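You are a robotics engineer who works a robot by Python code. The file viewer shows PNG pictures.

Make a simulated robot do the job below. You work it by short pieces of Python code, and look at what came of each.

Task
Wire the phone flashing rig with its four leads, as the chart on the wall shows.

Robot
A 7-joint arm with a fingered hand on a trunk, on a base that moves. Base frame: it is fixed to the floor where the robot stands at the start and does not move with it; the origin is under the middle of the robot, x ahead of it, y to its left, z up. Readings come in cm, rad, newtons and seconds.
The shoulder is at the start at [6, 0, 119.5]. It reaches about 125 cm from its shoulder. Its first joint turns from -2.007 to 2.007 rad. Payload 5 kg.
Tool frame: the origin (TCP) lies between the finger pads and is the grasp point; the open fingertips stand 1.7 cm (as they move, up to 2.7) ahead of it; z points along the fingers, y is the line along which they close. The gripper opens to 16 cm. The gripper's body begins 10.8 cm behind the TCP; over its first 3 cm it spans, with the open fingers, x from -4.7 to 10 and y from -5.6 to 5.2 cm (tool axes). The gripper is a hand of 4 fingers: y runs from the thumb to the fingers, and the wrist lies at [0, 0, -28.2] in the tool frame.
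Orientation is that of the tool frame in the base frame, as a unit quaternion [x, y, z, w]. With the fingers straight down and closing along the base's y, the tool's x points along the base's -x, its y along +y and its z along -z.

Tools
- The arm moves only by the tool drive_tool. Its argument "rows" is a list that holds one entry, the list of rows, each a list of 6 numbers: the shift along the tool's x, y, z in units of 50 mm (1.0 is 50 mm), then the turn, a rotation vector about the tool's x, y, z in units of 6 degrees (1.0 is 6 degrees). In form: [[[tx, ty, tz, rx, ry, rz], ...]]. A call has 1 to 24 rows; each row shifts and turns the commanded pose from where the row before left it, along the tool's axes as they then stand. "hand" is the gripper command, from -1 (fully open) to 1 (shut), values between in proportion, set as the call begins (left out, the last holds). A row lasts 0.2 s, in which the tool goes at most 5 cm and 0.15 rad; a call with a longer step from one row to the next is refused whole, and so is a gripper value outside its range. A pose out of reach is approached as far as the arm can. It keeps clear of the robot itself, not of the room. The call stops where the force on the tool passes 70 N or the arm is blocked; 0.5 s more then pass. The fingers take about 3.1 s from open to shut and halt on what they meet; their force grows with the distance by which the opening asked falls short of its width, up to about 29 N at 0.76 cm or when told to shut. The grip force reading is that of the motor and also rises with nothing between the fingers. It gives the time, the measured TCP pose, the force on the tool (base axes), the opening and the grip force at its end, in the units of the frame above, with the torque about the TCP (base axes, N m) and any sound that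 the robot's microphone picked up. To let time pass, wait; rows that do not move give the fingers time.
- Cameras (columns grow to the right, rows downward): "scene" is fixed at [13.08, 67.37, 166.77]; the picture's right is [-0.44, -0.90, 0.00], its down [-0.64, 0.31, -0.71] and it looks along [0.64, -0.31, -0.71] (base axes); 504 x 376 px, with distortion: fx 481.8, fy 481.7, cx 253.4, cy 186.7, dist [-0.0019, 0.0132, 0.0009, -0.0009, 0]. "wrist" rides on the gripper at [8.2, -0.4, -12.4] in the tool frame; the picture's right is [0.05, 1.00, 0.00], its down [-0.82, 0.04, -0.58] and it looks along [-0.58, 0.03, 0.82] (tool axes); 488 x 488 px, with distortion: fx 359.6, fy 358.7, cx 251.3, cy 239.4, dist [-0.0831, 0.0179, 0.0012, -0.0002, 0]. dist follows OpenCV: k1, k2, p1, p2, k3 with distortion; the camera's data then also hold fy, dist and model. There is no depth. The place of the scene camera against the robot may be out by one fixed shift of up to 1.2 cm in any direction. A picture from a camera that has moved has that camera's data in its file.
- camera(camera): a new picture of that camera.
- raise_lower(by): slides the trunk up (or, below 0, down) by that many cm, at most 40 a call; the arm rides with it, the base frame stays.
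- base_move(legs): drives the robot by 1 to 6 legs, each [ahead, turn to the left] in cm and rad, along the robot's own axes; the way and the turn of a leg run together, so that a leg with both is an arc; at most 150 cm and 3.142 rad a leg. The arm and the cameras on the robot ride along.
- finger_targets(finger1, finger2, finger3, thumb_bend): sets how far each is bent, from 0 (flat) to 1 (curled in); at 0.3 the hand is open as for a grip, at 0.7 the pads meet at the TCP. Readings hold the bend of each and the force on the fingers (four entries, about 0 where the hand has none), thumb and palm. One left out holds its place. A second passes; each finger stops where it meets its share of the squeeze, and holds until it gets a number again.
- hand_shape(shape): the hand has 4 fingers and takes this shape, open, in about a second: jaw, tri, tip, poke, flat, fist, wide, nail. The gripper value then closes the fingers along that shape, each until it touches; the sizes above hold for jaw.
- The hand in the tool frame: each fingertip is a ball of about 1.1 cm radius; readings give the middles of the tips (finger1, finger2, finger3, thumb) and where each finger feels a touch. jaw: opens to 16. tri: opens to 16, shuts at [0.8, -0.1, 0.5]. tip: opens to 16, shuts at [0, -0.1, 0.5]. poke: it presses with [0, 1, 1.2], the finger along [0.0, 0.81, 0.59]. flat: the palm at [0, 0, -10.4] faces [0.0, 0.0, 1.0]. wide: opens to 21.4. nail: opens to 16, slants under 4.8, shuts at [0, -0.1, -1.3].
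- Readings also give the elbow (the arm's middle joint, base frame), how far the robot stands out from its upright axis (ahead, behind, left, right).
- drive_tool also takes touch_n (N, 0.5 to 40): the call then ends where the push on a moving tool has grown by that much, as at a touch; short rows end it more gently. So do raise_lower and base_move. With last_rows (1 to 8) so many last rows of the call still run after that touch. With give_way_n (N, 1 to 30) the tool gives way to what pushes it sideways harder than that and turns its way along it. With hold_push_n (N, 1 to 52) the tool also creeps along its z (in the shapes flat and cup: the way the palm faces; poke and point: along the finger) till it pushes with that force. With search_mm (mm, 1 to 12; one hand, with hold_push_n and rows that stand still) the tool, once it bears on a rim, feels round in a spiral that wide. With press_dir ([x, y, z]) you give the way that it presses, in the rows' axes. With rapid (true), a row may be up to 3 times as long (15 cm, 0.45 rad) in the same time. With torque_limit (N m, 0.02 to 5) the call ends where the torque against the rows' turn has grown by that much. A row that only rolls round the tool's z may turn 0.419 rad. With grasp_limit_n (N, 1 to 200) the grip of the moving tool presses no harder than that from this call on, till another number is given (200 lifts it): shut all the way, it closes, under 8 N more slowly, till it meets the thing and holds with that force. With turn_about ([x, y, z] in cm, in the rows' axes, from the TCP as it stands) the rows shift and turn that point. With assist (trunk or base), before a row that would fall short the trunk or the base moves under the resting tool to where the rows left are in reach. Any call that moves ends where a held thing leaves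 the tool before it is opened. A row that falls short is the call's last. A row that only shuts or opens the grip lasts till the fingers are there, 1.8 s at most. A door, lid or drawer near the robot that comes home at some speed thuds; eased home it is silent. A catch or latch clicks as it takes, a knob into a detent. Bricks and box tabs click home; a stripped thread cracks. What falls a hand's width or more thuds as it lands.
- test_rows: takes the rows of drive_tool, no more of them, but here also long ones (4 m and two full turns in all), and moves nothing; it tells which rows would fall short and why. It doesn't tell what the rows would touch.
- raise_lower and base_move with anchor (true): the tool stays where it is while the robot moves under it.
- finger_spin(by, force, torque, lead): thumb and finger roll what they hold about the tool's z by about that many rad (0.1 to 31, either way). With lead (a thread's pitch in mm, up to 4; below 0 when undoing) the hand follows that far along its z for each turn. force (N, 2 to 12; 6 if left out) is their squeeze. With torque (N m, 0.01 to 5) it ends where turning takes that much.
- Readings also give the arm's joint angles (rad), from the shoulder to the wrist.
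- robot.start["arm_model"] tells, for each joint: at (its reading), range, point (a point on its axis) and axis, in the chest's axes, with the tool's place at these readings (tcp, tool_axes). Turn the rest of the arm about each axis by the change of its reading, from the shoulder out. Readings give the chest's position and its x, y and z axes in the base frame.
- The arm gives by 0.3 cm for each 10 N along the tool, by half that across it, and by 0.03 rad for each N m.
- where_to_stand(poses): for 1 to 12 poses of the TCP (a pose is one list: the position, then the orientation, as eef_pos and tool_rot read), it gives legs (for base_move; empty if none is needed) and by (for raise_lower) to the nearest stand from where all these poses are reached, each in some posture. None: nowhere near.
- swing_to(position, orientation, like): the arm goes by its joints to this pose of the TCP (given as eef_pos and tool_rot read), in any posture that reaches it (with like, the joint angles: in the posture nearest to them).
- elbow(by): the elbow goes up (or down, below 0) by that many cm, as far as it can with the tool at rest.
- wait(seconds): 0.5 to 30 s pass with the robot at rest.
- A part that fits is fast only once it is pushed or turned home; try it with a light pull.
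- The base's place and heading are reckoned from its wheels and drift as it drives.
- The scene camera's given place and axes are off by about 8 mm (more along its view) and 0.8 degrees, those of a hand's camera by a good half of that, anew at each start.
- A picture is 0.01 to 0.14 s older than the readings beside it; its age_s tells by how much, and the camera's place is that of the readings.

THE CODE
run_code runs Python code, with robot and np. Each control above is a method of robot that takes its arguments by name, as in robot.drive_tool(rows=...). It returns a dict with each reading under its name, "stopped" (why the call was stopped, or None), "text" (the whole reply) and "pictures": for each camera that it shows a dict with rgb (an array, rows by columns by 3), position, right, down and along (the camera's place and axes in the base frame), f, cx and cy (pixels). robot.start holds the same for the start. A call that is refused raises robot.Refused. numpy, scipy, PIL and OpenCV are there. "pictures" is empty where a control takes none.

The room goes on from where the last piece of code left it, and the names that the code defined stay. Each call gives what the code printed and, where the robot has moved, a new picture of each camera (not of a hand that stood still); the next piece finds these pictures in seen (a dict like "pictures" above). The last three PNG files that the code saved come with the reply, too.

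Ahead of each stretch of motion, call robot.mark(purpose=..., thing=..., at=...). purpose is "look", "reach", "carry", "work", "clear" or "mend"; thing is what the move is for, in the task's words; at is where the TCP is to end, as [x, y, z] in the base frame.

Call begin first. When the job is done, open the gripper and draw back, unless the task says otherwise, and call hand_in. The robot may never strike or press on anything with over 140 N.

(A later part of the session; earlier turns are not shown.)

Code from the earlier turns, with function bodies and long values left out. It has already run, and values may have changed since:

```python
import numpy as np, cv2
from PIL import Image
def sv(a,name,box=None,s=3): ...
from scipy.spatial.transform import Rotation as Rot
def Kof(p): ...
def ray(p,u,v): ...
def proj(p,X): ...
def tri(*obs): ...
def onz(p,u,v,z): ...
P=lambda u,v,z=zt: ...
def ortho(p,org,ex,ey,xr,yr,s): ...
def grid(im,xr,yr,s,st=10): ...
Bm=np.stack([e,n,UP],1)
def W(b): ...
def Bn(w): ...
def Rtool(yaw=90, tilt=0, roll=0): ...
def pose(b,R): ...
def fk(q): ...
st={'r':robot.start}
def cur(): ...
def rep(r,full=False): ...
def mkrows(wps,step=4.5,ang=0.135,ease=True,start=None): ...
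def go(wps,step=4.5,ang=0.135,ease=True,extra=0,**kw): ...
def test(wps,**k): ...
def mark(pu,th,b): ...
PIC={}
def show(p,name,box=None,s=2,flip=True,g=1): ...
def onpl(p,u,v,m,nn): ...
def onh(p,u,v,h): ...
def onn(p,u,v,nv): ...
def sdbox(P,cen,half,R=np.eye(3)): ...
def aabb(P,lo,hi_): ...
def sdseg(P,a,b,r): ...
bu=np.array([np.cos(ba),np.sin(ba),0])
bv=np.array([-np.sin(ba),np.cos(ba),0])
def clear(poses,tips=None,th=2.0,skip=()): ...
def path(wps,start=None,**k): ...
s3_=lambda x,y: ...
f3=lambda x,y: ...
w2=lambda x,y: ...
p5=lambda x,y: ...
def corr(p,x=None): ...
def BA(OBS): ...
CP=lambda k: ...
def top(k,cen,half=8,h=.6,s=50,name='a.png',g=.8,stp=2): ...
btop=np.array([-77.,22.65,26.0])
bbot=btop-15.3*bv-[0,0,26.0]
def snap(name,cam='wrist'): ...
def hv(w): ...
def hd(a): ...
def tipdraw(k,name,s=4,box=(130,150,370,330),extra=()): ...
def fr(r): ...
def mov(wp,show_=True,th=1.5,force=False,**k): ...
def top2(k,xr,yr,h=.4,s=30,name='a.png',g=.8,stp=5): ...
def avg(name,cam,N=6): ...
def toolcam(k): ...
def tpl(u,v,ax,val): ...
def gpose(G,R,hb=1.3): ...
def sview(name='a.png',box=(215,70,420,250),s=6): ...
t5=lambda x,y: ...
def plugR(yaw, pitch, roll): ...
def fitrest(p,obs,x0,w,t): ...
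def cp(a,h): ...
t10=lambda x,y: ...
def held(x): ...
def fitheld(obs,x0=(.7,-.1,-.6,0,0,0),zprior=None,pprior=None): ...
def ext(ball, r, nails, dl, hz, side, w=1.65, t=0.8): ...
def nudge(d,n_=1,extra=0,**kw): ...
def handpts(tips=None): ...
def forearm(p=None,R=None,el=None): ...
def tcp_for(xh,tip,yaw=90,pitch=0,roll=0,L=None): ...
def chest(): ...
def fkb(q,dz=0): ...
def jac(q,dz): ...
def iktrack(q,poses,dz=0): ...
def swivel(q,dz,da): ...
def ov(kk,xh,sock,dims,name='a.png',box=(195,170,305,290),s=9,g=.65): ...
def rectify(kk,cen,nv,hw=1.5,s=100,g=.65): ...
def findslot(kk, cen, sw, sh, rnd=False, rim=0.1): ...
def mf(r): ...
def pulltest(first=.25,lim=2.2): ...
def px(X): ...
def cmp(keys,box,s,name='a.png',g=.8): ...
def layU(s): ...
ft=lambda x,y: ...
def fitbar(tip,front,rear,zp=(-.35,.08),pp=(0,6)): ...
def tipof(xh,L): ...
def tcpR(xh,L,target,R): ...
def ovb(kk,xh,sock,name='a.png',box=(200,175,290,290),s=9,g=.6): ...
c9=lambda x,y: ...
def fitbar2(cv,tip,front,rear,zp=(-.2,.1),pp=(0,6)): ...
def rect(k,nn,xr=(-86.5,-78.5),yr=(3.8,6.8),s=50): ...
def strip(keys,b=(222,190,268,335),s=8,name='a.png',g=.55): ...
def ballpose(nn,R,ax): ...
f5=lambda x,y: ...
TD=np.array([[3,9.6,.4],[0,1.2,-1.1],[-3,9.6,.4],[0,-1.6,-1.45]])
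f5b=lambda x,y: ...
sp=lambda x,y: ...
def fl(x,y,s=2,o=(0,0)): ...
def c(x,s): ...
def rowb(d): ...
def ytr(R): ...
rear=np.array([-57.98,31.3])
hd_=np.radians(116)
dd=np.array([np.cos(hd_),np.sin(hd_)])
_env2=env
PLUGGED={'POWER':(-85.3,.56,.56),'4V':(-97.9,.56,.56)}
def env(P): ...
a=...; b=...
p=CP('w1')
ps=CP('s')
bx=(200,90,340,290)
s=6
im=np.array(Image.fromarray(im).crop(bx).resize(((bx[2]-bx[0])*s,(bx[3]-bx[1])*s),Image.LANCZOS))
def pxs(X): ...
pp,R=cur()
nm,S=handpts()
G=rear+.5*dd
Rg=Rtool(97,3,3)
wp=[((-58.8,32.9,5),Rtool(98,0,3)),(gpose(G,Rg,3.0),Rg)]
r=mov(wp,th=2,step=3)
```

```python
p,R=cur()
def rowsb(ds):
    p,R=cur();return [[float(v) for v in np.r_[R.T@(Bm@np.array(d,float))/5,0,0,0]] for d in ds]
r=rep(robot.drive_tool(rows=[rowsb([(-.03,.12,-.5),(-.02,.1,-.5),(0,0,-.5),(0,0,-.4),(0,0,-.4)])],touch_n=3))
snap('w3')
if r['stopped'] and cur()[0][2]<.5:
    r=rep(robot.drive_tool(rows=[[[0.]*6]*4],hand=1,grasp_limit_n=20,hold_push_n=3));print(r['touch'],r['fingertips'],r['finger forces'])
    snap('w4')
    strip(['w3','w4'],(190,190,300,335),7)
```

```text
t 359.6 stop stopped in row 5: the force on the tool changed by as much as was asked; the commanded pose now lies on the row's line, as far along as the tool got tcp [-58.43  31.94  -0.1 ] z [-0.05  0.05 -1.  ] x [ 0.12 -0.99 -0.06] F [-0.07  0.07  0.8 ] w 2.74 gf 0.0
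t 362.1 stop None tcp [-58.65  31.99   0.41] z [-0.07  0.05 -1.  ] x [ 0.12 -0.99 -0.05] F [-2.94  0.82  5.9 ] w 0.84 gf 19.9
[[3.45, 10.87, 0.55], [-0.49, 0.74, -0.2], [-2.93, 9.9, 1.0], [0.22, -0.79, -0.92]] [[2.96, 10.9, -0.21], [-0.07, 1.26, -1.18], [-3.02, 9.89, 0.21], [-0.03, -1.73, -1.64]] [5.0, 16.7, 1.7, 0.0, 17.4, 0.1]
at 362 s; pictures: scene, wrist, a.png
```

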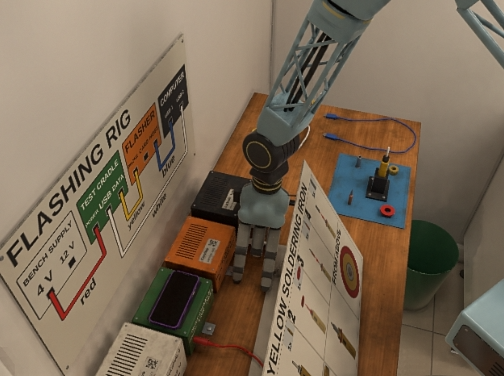

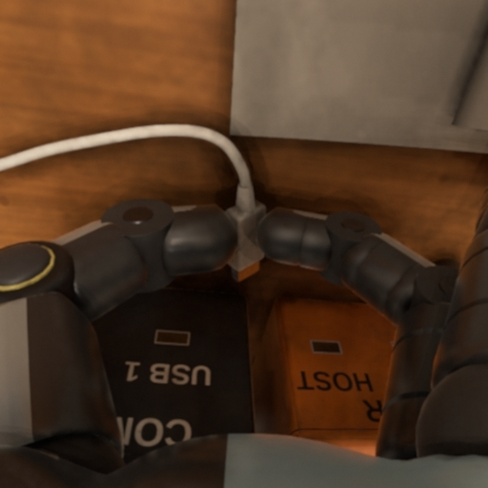

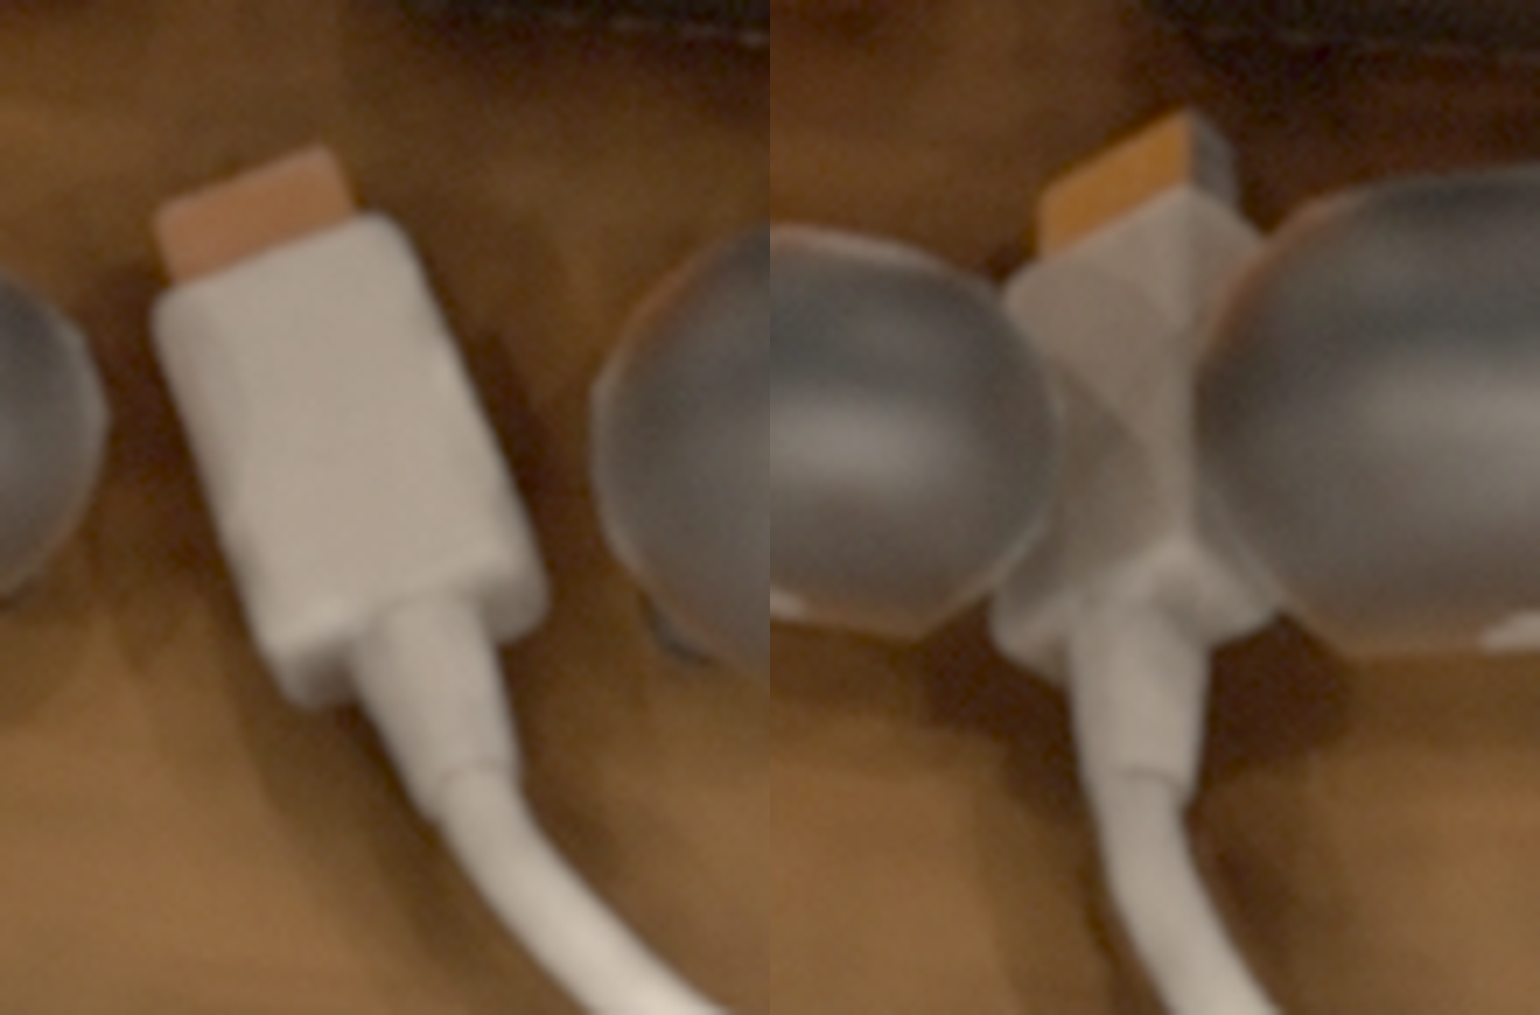

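```python
w_,t_,Lb_,tw_,tt_,Lt_=1.65,.8,2.65,1.2,.45,.9
def F7(x,y): return fl(x-770,y,7,(190,190))
obs=[((Lb_+Lt_,tw_/2,tt_/2),F7(1043,190)),((Lb_+Lt_,-tw_/2,tt_/2),F7(1190,108)),((Lb_+Lt_,-tw_/2,-tt_/2),F7(1234,158)),
((Lb_,-w_/2,t_/2),F7(1188,183)),((0,-w_/2,t_/2),F7(1182,548)),((0,w_/2,t_/2),F7(992,635)),((0,-w_/2,-t_/2),F7(1280,605)),((Lb_,w_/2,t_/2),F7(1000,283))]
xh=fitheld(obs,(.6,-.1,-.6,0,0,-35),zprior=(-.45,.15))
DU=(1.65,.8,2.65,1.2,.45,.9,1.29,.57)
ov('w4',xh,np.array([-55.8,36.7,3.0]),DU,box=(195,170,305,300),s=7)
pt,Rt=tcp_for(xh,(-81.0,35.7,3.0),L=3.55);print(pt,ytr(Rt))
for nm_,c_ in (('HOST',(-63.1,36.7,3.0)),('USB1',(-55.8,36.7,3.0))):
    print(nm_,[ (findslot(k,c_,1.29,.57)[0],round(findslot(k,c_,1.29,.57)[2],2)) for k in('w2','w3','w4')])
```

```text
held [  0.56  -0.13   0.03   1.21  -1.27 -42.29] sd [0.07 0.01 0.1  0.32 0.64 0.9 ] rms 1.0746265643101478
[-81.06  32.71   3.11] [88.37  0.17 42.31]
HOST [(array([-62.75,  36.7 ,   3.1 ]), 0.89), (array([-62.92,  36.7 ,   2.94]), 0.93), (array([-62.8,  36.7,   3.1]), 0.91)]
USB1 [(array([-55.86,  36.7 ,   3.1 ]), 0.8), (array([-55.94,  36.7 ,   2.92]), 0.88), (array([-55.87,  36.7 ,   3.08]), 0.82)]
at 362 s; pictures: a.png
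```

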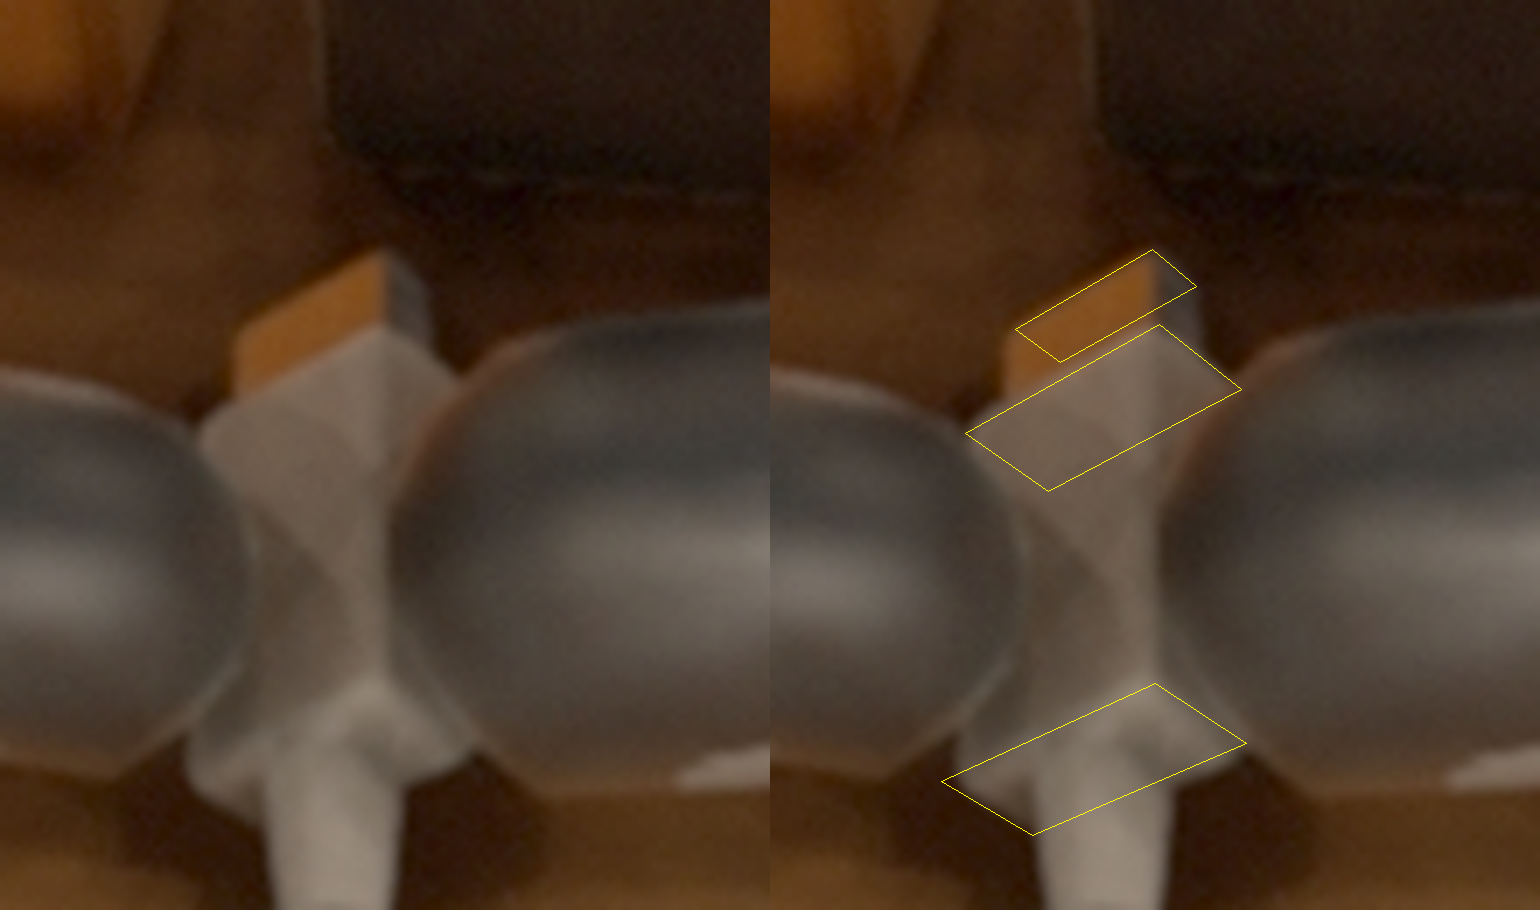

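```python
xh=fitheld(obs,(.6,-.1,-.6,0,0,-35),zprior=(-.35,.02))
pt,Rt=tcp_for(xh,(-81.0,35.5,3.0),L=3.55);print(pt,ytr(Rt))
p,R=cur()
Rs=Rtool(91,0,41.5)
cands={'a':[(p+[0,.1,1.5],R),((-60,33,4.2),Rtool(99,0,6)),((-70,33.2,4.5),Rtool(98,-1,10)),((-78,33,4.3),Rtool(95,-1,26)),((-81.2,32.5,3.2),Rs)],
'b':[(p+[0,.1,1.5],R),((-60,33,4.2),Rtool(99,0,8)),((-68,33.2,4.5),Rtool(97,-3,22)),((-76,33,4.3),Rtool(93,-3,36)),((-81.2,32.5,3.2),Rs)]}
for k,wp in cands.items():
    print(k,clear(path(wp),tips=TD,th=2.5))
    rows=mkrows(wp);print(len(rows),robot.test_rows(rows=[rows])['text'])
print(st['r']['joint angles'],st['r']['elbow'],Bn(st['r']['elbow']))
```

```text
held [  0.82  -0.13  -0.37   1.01  -2.96 -42.53] sd [0.02 0.01 0.02 0.31 0.45 0.86] rms 1.2218083476036317
[-81.31  32.79   2.83] [88.63  2.04 42.57]
a {'board': (1.21, 'wrist', 0), 'strut': (1.12, 'f1', 0), 'flasher': (0.68, 'f3', 8), 'computer': (0.97, 'th', 9), 'table': (-0.66, 'f1', 0), 'cradle': (0.46, 'f3', 15), 'supply': (0.23, 'f3', 26)}
9 every row is in reach
fingertips at the last pose, as now bent (base frame): [[49.1, 54.6, 89.8], [57.0, 51.6, 84.3], [53.4, 58.7, 88.9], [58.9, 49.9, 82.7]]
b {'board': (1.21, 'wrist', 0), 'strut': (1.12, 'f1', 0), 'flasher': (0.63, 'f3', 9), 'computer': (0.76, 'th', 11), 'table': (-0.66, 'f1', 0), 'cradle': (0.53, 'f3', 13), 'supply': (0.23, 'f3', 23)}
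8 every row is in reach
fingertips at the last pose, as now bent (base frame): [[49.1, 54.6, 89.8], [57.0, 51.6, 84.3], [53.5, 58.7, 88.9], [58.9, 49.9, 82.7]]
[-0.342, 0.824, 0.079, 1.986, 0.072, 0.309, -2.037] [59.18, 21.16, 150.44] [-59.08  11.6   70.51]
at 362 s; pictures: scene, wrist
```

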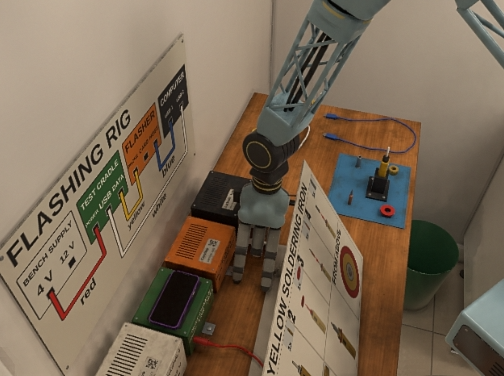

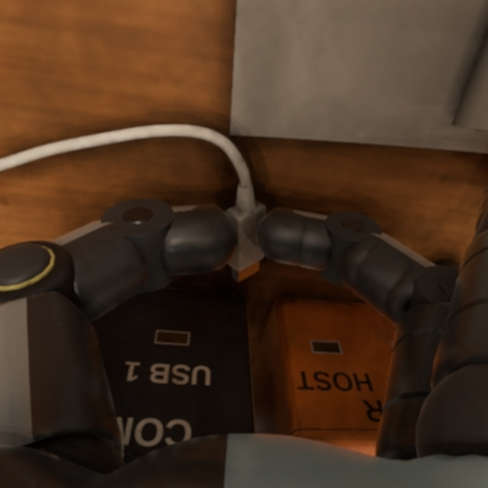

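```python
def armcheck(wp,**k):
    q=np.array(st['r']['joint angles']);out=[]
    for i,(p_,R_) in enumerate(path(wp,**k)):
        q=iktrack(q,[(p_,R_)]);t_,RR,el,wr=fkb(q)
        if i%3==0: out.append(forearm(p_,R_,el)[0])
    return out,q.round(2),el.round(1)
Rs=Rtool(90.5,1.5,42)
wp=[(p+[0,.1,1.5],R),((-60,32.9,4.2),Rtool(99,0,7)),((-69,33.0,4.5),Rtool(98,-2,16)),((-77,32.8,4.3),Rtool(95,-1,33)),((-81.3,32.5,3.0),Rs)]
print(armcheck(wp));print(clear(path(wp),tips=TD,th=2.5))
print(armcheck(wp+[((-81.3,34.8,2.9),Rs)]),clear([(np.array([-81.35,34.85,2.9]),Rs)],tips=TD,th=2.5))
```

```text
([2.1, 4.1, 6.5, 6.7, 6.5, 5.4, 3.9, 1.2, -0.4], array([-0.02,  1.04,  0.6 ,  1.96,  0.45,  0.47, -2.26]), array([-46.8,  11. ,  62.1]))
{'board': (1.21, 'wrist', 0), 'strut': (1.12, 'f1', 0), 'flasher': (0.77, 'palm', 24), 'computer': (1.02, 'th', 9), 'table': (-0.66, 'f1', 0), 'cradle': (0.76, 'f3', 12), 'supply': (0.15, 'f3', 24)}
([2.1, 4.0, 6.4, 6.7, 6.7, 5.7, 4.4, 2.2, -0.2, 1.3], array([-0.05,  1.05,  0.59,  1.89,  0.44,  0.51, -2.23]), array([-47.7,  11.9,  61.6])) {'supply': (-1.33, 'f3', 0), 'cradle': (0.5, 'th', 0), 'flasher': (0.42, 'th', 0), 'table': (0.7, 'th', 0), 'pPOWER': (2.3, 'f2', 0)}
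at 362 s; pictures: none, as the robot has not moved
```

```python
wp=[(p+[0,.1,1.5],R),((-60,32.9,4.2),Rtool(99,0,7)),((-69,33.0,4.5),Rtool(98,-2,16)),((-77,32.7,4.3),Rtool(96,-1,30)),((-81.2,32.4,3.3),Rtool(93,0,36))]
print(armcheck(wp))
mark('carry','white lead to CRADLE USB',(-81.3,33.4,2.9))
r=mov(wp,step=3.2,th=2)
if r and not r['stopped']:
    r=rep(robot.finger_targets(finger1=0,finger3=0));print(r['bend'],r['fingertips'],r['finger forces'])
    r=rep(robot.elbow(by=7));print(r['bend'],r['finger forces'],forearm())
    snap('w5');show(PIC['w5'],'a.png',None,2,g=.7);strip(['w4','w5'],(190,170,300,335),6,'b.png')
```

```text
([2.1, 4.1, 6.5, 6.7, 6.5, 5.3, 3.4, 2.1], array([-0.13,  0.97,  0.52,  1.94,  0.39,  0.5 , -2.18]), array([-51.5,  12. ,  65. ]))
clear {'board': (1.21, 'wrist', 0), 'strut': (1.21, 'cam', 19), 'flasher': (0.89, 'f3', 10), 'table': (-0.12, 'f3', 0), 'computer': (1.0, 'th', 13), 'cradle': (0.82, 'f3', 15), 'supply': (0.54, 'f3', 30)}
t 364.6 stop None tcp [-81.07  32.57   2.83] z [-0.57 -0.03 -0.82] x [ 0.05 -1.   -0.  ] F [-0.29 -0.13  0.  ] w 0.79 gf 20.5
t 365.8 stop None tcp [-81.08  32.59   2.81] z [-0.57 -0.03 -0.82] x [ 0.05 -1.   -0.  ] F [ 0.11 -0.85 -0.5 ] w 11.26 gf 17.9
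[0.16, 0.73, 0.06, 0.87] [[3.02, 10.65, 0.01], [-0.07, 1.26, -1.18], [-3.01, 12.02, -1.15], [0.03, -1.66, -1.52]] [0.0, 19.5, 0.0, 0.0, 15.3, 0.1]
t 367.0 stop None tcp [-81.09  32.52   2.8 ] z [-0.58 -0.03 -0.82] x [ 0.05 -1.   -0.  ] F [ 0.01  0.28 -0.6 ] w 11.26 gf 16.6
[0.16, 0.73, 0.03, 0.87] [0.1, 18.5, 0.1, 0.0, 15.3, 0.1] (2.4, array([-64.87,  33.32,  25.86]), array([-59.44,  13.75,  67.71]))
at 367 s; pictures: scene, wrist, a.png, b.png
```

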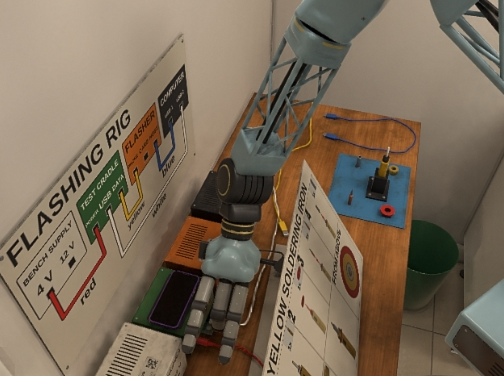

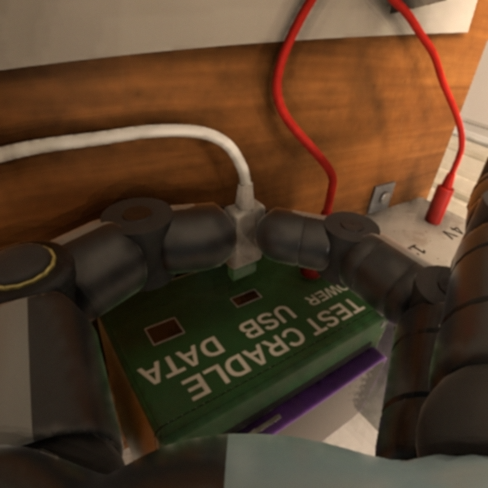

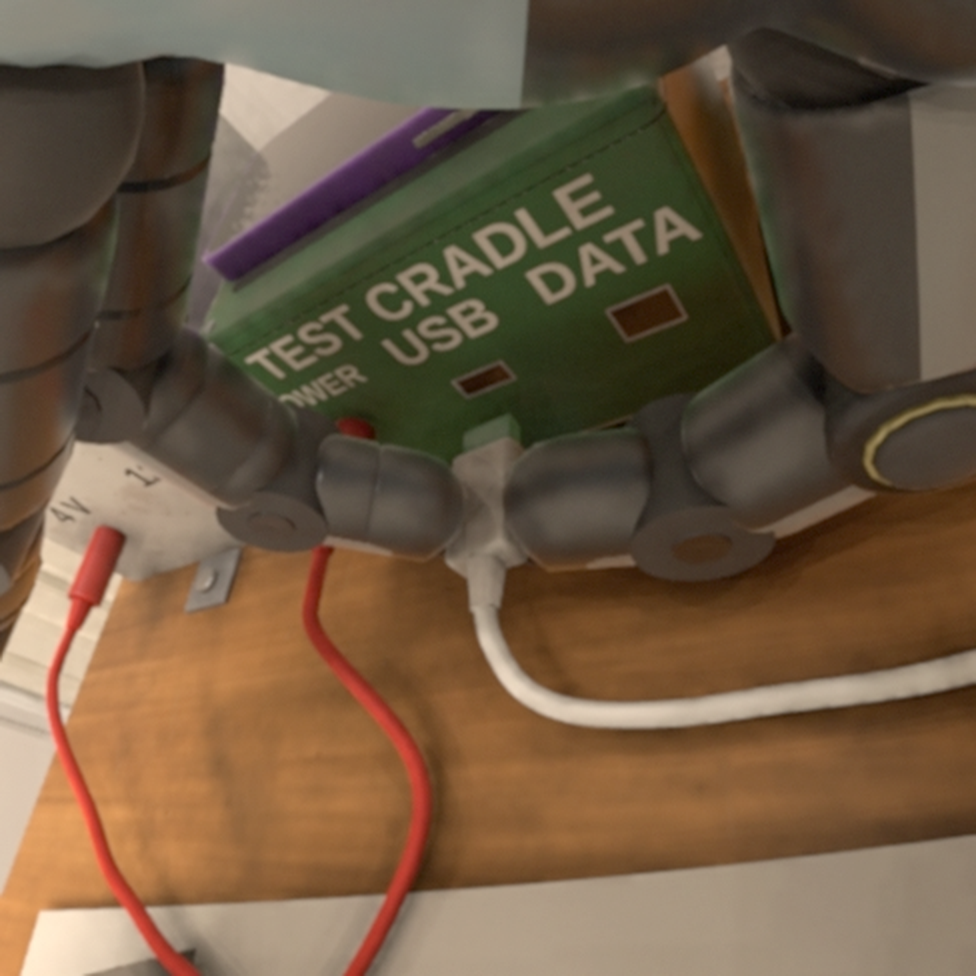

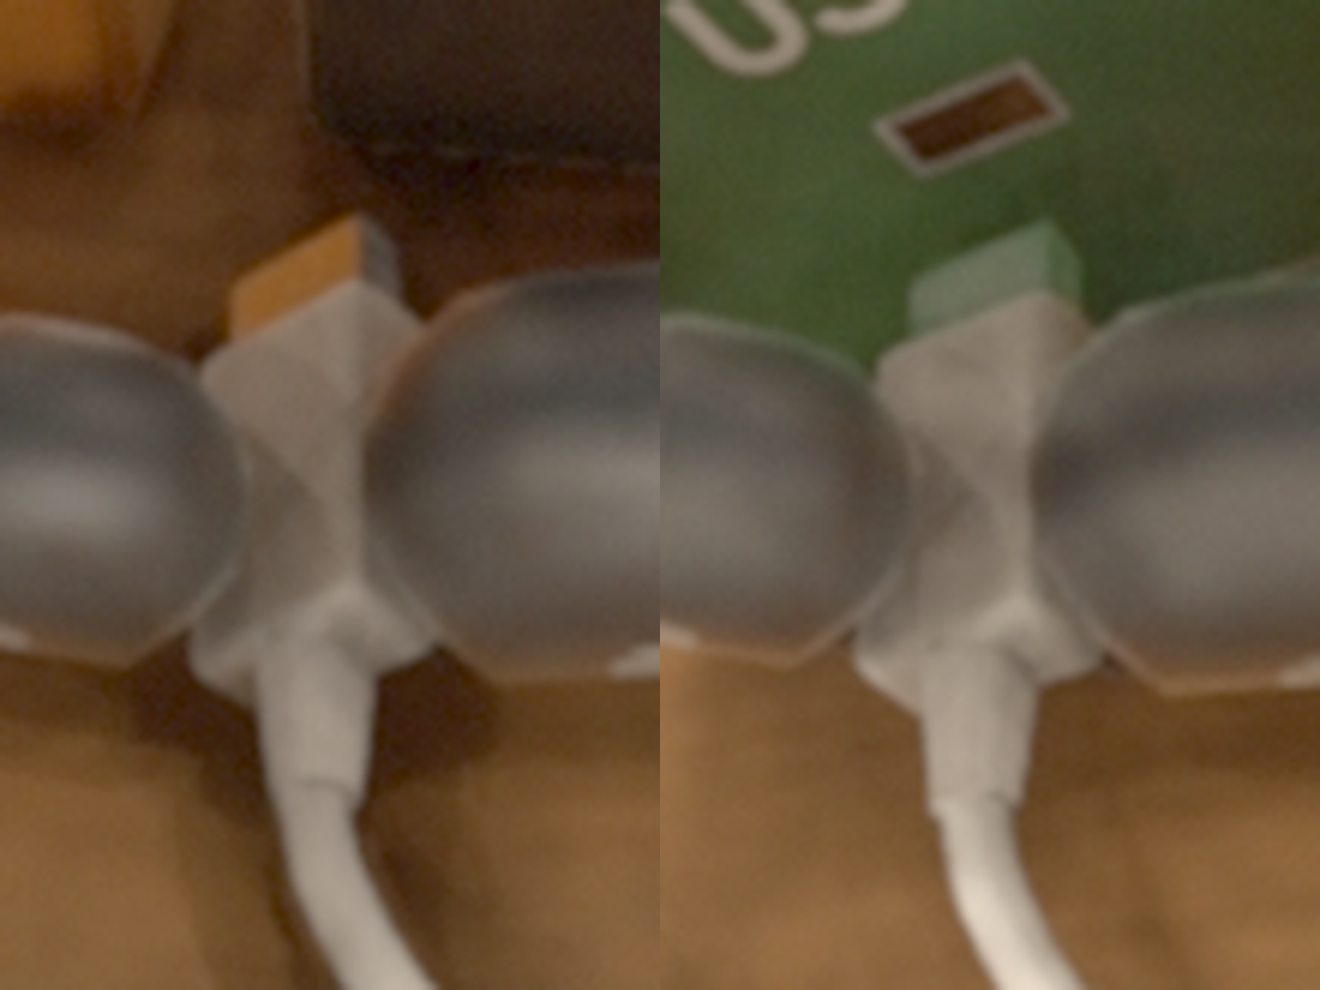

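```python
def usbobs(P,F,d=DU):
    w_,t_,Lb_,tw_,tt_,Lt_=d[:6]
    M={'tTL':(Lb_+Lt_,tw_/2,tt_/2),'tTR':(Lb_+Lt_,-tw_/2,tt_/2),'tBR':(Lb_+Lt_,-tw_/2,-tt_/2),'tBL':(Lb_+Lt_,tw_/2,-tt_/2),'fTR':(Lb_,-w_/2,t_/2),'fTL':(Lb_,w_/2,t_/2),'rTR':(0,-w_/2,t_/2),'rTL':(0,w_/2,t_/2),'rBR':(0,-w_/2,-t_/2),'rBL':(0,w_/2,-t_/2)}
    return [(M[k],F(*v)) for k,v in P.items()]
F6=lambda x,y: fl(x-660,y,6,(190,170))
obs=usbobs(dict(tTL=(908,287),tTR=(1048,216),tBR=(1085,267),fTR=(1046,288),rTR=(1024,600),rTL=(850,655),rBR=(1104,660),fTL=(872,360)),F6)
xh=fitheld(obs,xh,zprior=(-.35,.02))
X,px_,sc=findslot('w5',(-81.05,36.7,3.0),1.29,.57);print(X,sc,findslot('w5',(-76.85,36.7,3.0),1.26,.9))
p,R=cur();o,Rp=held(xh);print('tip now',p+Bm.T@R@tipof(xh,3.55),'plug ypr',Rot.from_matrix(Bm.T@R@Rp).as_euler('ZYX',degrees=True)*[1,-1,1])
pt,Rt=tcp_for(xh,X,L=3.55);print(pt,ytr(Rt))
ov('w5',xh,X,DU,box=(195,165,305,300),s=7)
for yw,pi_ in((90,0),(92,0),(92,2),(90,2)):
    pt,Rt=tcp_for(xh,X+[0,1,0],yw,pi_,0,L=3.55);print(yw,pi_,pt,ytr(Rt),clear([(pt,Rt)],th=2))
```

```text
held [  0.87  -0.14  -0.38  -1.38  -3.17 -37.61] sd [0.02 0.01 0.02 0.3  0.45 0.88] rms 1.3626266771703461
[-81.13  36.7    3.12] 0.8826674222946167 (array([-76.99,  36.7 ,   3.1 ]), array([164.24, 330.24]), 0.8956921696662903)
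tip now [-80.94  35.21   2.83] plug ypr [93.73 -3.23 -2.39]
[-81.46  34.03   2.96] [91.74  4.23 37.52]
90 0 [-81.46  35.03   2.96] [91.74  4.23 37.52] {'supply': (0.58, 'f3', 0), 'cradle': (0.37, 'th', 0), 'flasher': (0.3, 'th', 0), 'table': (1.11, 'th', 0)}
92 0 [-81.37  35.02   2.96] [93.74  4.23 37.52] {'supply': (0.58, 'f3', 0), 'cradle': (0.15, 'th', 0), 'flasher': (0.03, 'th', 0), 'table': (1.11, 'th', 0)}
92 2 [-81.37  35.03   2.86] [95.27  6.75 37.43] {'supply': (0.57, 'f3', 0), 'cradle': (0.14, 'th', 0), 'flasher': (0.03, 'th', 0), 'table': (1.01, 'th', 0)}
90 2 [-81.46  35.04   2.86] [93.27  6.75 37.43] {'supply': (0.57, 'f3', 0), 'cradle': (0.36, 'th', 0), 'flasher': (0.31, 'th', 0), 'table': (1.01, 'th', 0)}
at 367 s; pictures: a.png
```

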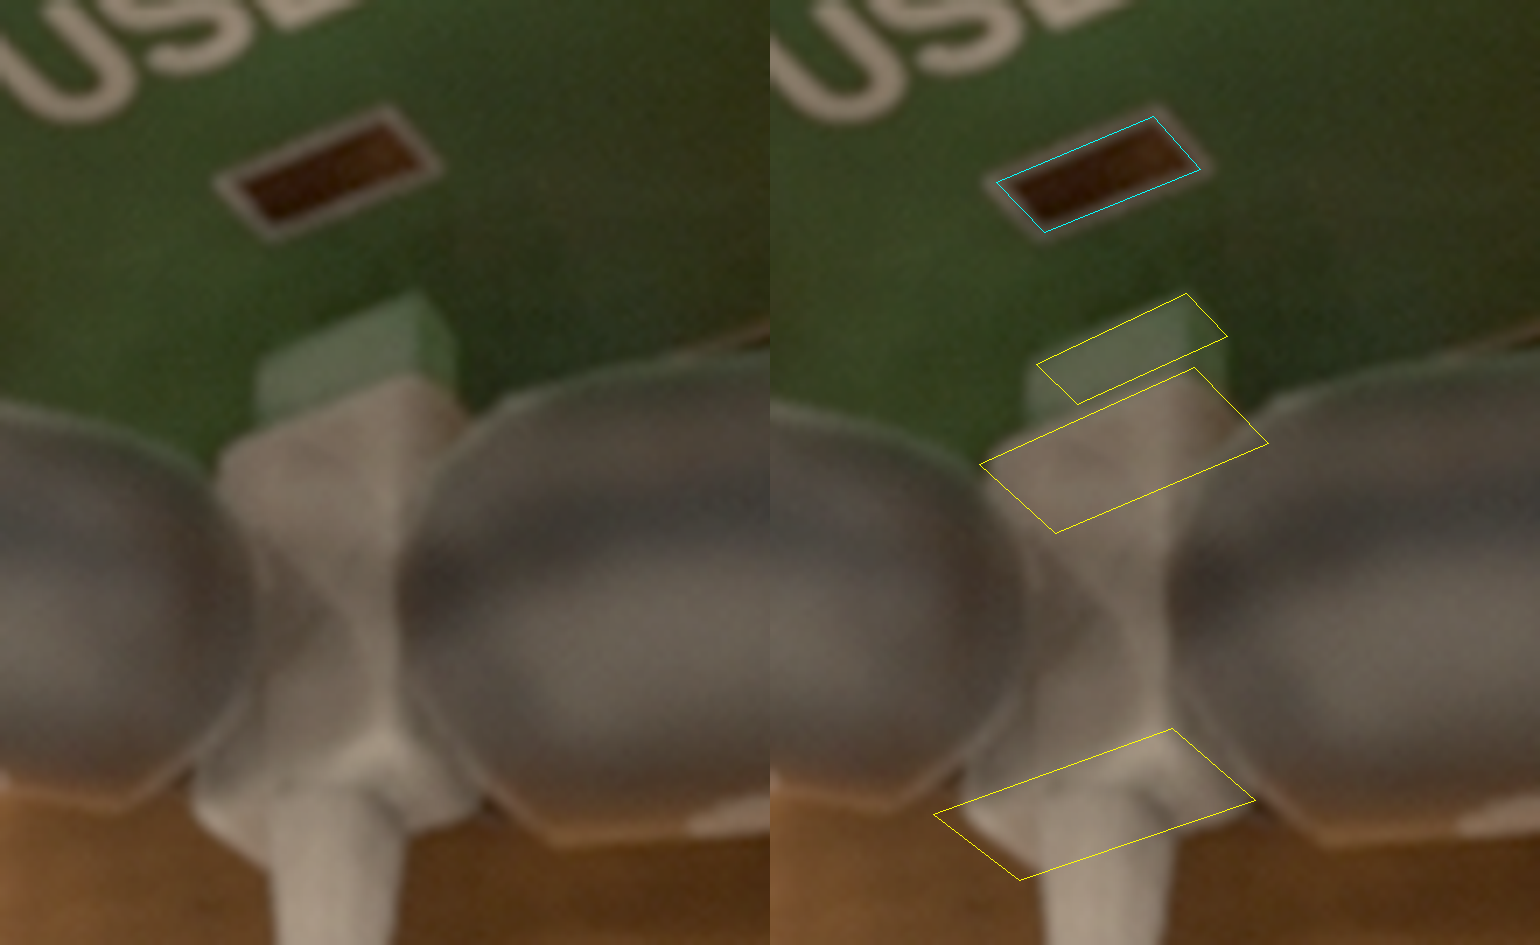

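```python
Rt=Rtool(91.7,3.3,38);pt=tcpR(xh,3.55,X-[0,.45,0],Rt);print(pt)
r=go([(pt,Rt)],step=.6,ang=.03,ease=False,touch_n=3)
snap('w6');X6,_,sc=findslot('w6',X,1.29,.57);p,R=cur();print(X6,sc,'tip',p+Bm.T@R@tipof(xh,3.55),forearm(),r['bend'])
ov('w6',xh,X6,DU,box=(195,175,305,290),s=7)
```

```text
[-81.44  33.58   2.99]
t 368.1 stop None tcp [-81.5   33.54   2.99] z [-0.62  0.04 -0.79] x [-0.01 -1.   -0.04] F [-0.14  0.01  0.  ] w 11.26 gf 16.8
[-81.21  36.7    3.15] 0.33942046761512756 tip [-81.19  36.22   3.11] (1.3, array([-64.07,  32.52,  25.13]), array([-56.6 ,  13.25,  66.82])) [0.16, 0.73, 0.03, 0.87]
at 368 s; pictures: scene, wrist, a.png
```

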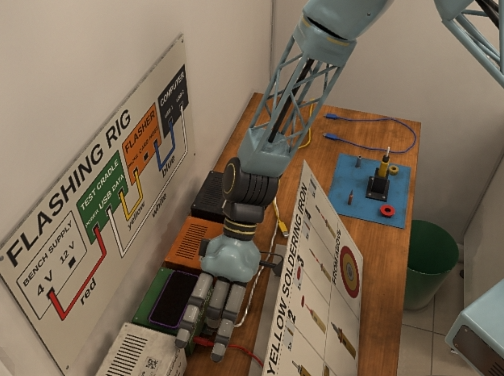

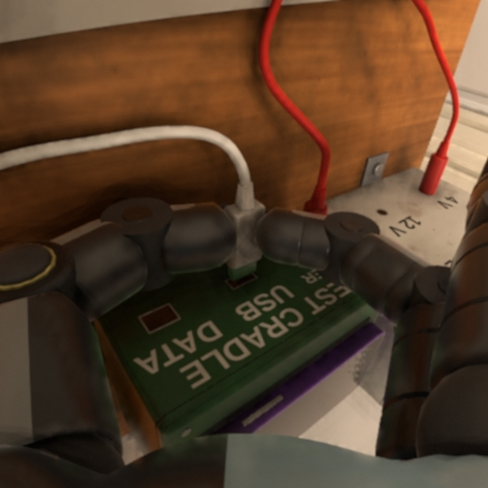

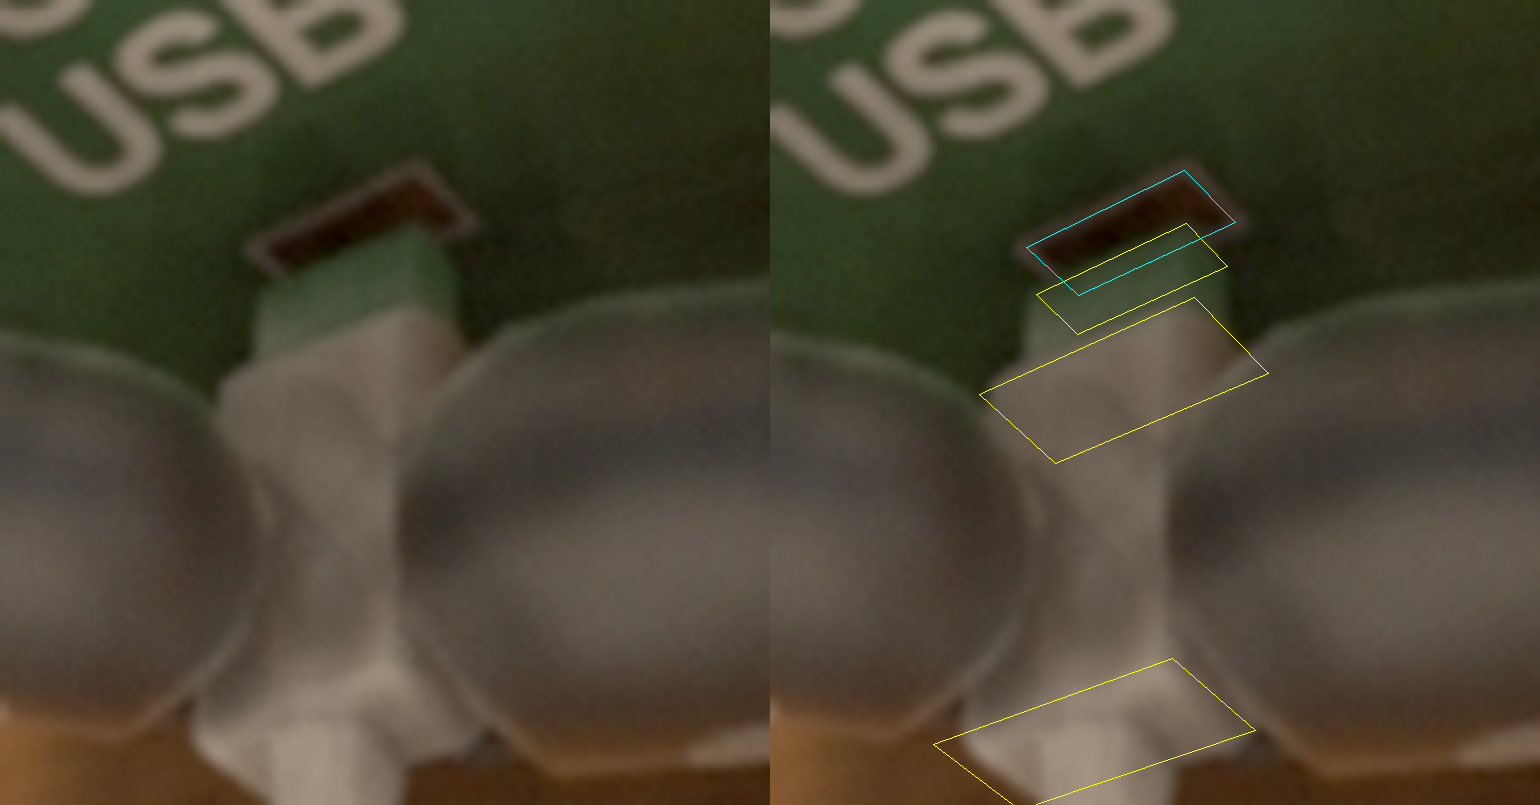

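```python
mark('work','white lead into CRADLE USB',(-81.45,35.0,3.0))
r=nudge([0,.9,0],6,touch_n=2.5)
snap('w7');p,R=cur();print('tip',p+Bm.T@R@tipof(xh,3.55));ov('w7',xh,X6,DU,box=(195,175,305,290),s=7)
```

```text
t 369.9 stop stopped in row 6: the force on the tool changed by as much as was asked; the commanded pose now lies on the row's line, as far along as the tool got tcp [-81.54  34.1    2.84] z [-0.62  0.04 -0.79] x [-0.01 -1.   -0.04] F [-0.29 -0.13  0.4 ] w 11.27 gf 16.1
tip [-81.23  36.78   2.96]
at 370 s; pictures: scene, wrist, a.png
```

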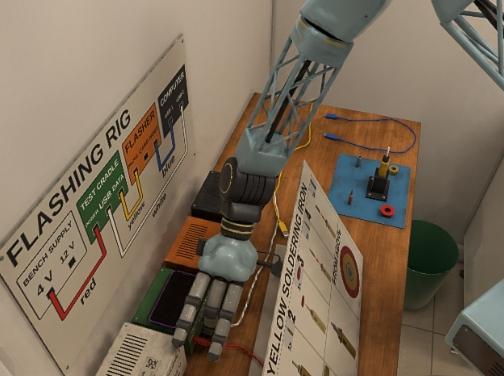

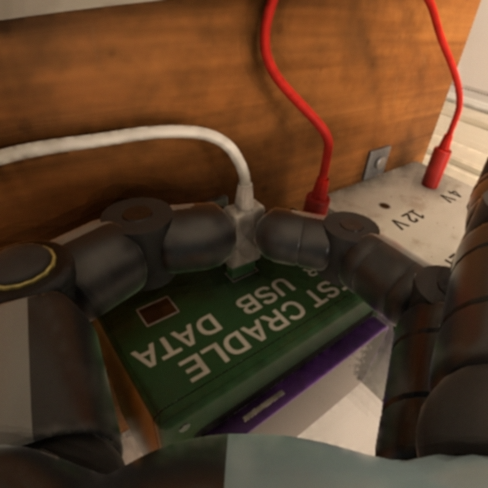

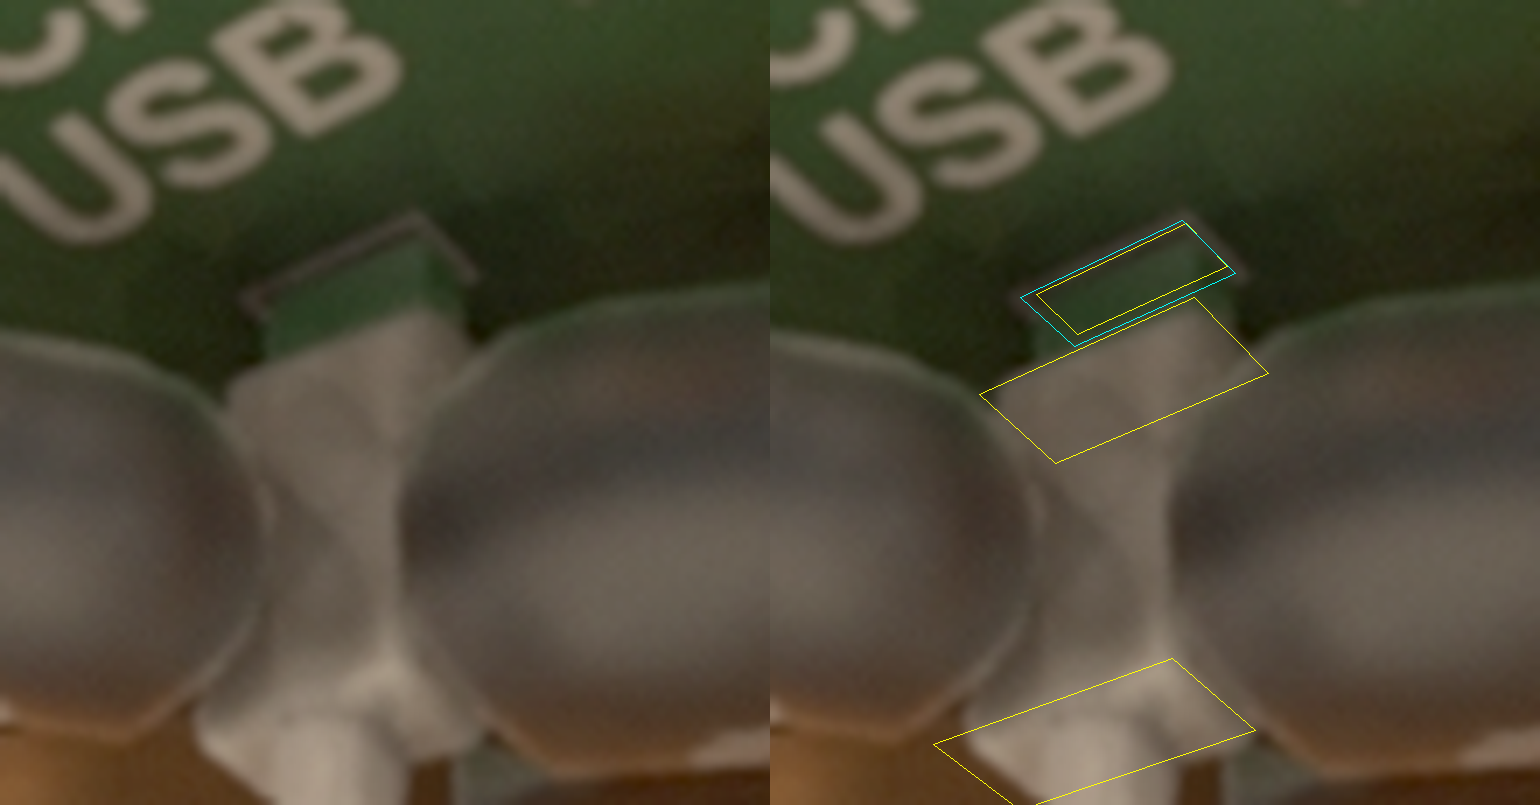

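```python
r=rep(robot.drive_tool(rows=[rowsb([(0,.05,.09)]+[(0,.21,.005)]*5)],touch_n=10))
snap('w8');p,R=cur();print('tip',p+Bm.T@R@tipof(xh,3.55),r['touch']);ov('w8',xh,X6,DU,box=(195,175,305,290),s=7)
```

```text
t 371.5 stop stopped in row 5: the force on the tool changed by as much as was asked; the commanded pose now lies on the row's line, as far along as the tool got tcp [-81.54  34.34   3.04] z [-0.62  0.04 -0.78] x [-0.01 -1.   -0.04] F [-0.86 -0.25  1.  ] w 11.27 gf 16.9
tip [-81.23  37.01   3.16] [None, [-0.25, 0.58, -0.24], None, [0.06, -0.86, -0.87]]
at 372 s; pictures: scene, wrist, a.png
```

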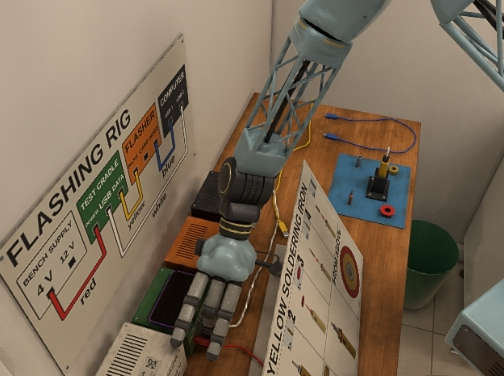

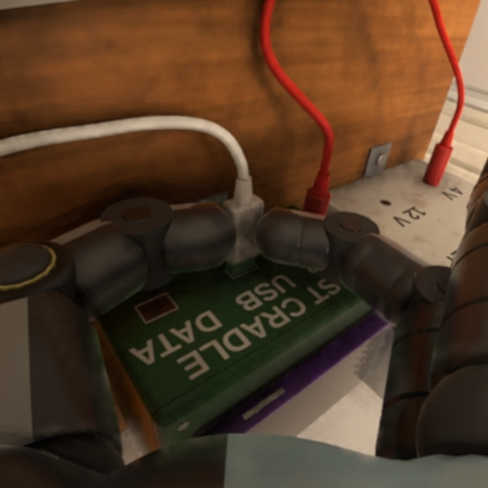

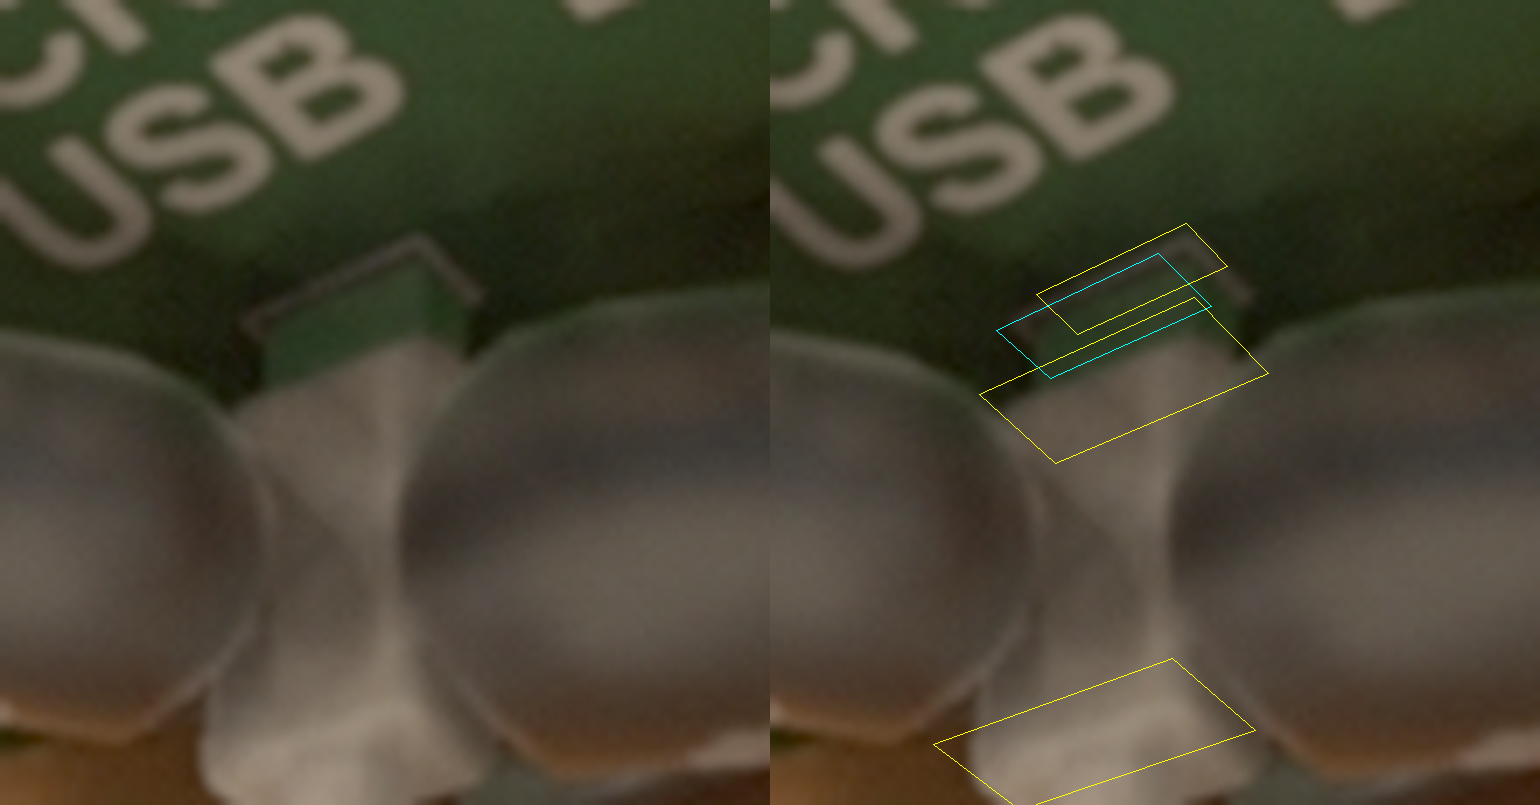

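```python
avg('w9','wrist',10)
def zoom(keys,b=(218,195,272,240),s=14,name='a.png',g=.5,lo=None):
    ims=[]
    for k in keys:
        a=PIC[k]['rgb'][::-1,::-1][b[1]:b[3],b[0]:b[2]].astype(float);a=(a/np.percentile(a,99.5 if lo is None else lo)).clip(0,1)**g*255
        ims.append(np.array(Image.fromarray(a.astype(np.uint8)).resize(((b[2]-b[0])*s,(b[3]-b[1])*s),Image.BICUBIC)))
    Image.fromarray(np.hstack(ims)).save(name)
zoom(['w6','w9'],g=.7,lo=90);zoom(['W20','W21'],name='b.png',g=.7,lo=90)
```

```text
at 372 s; pictures: a.png, b.png
```

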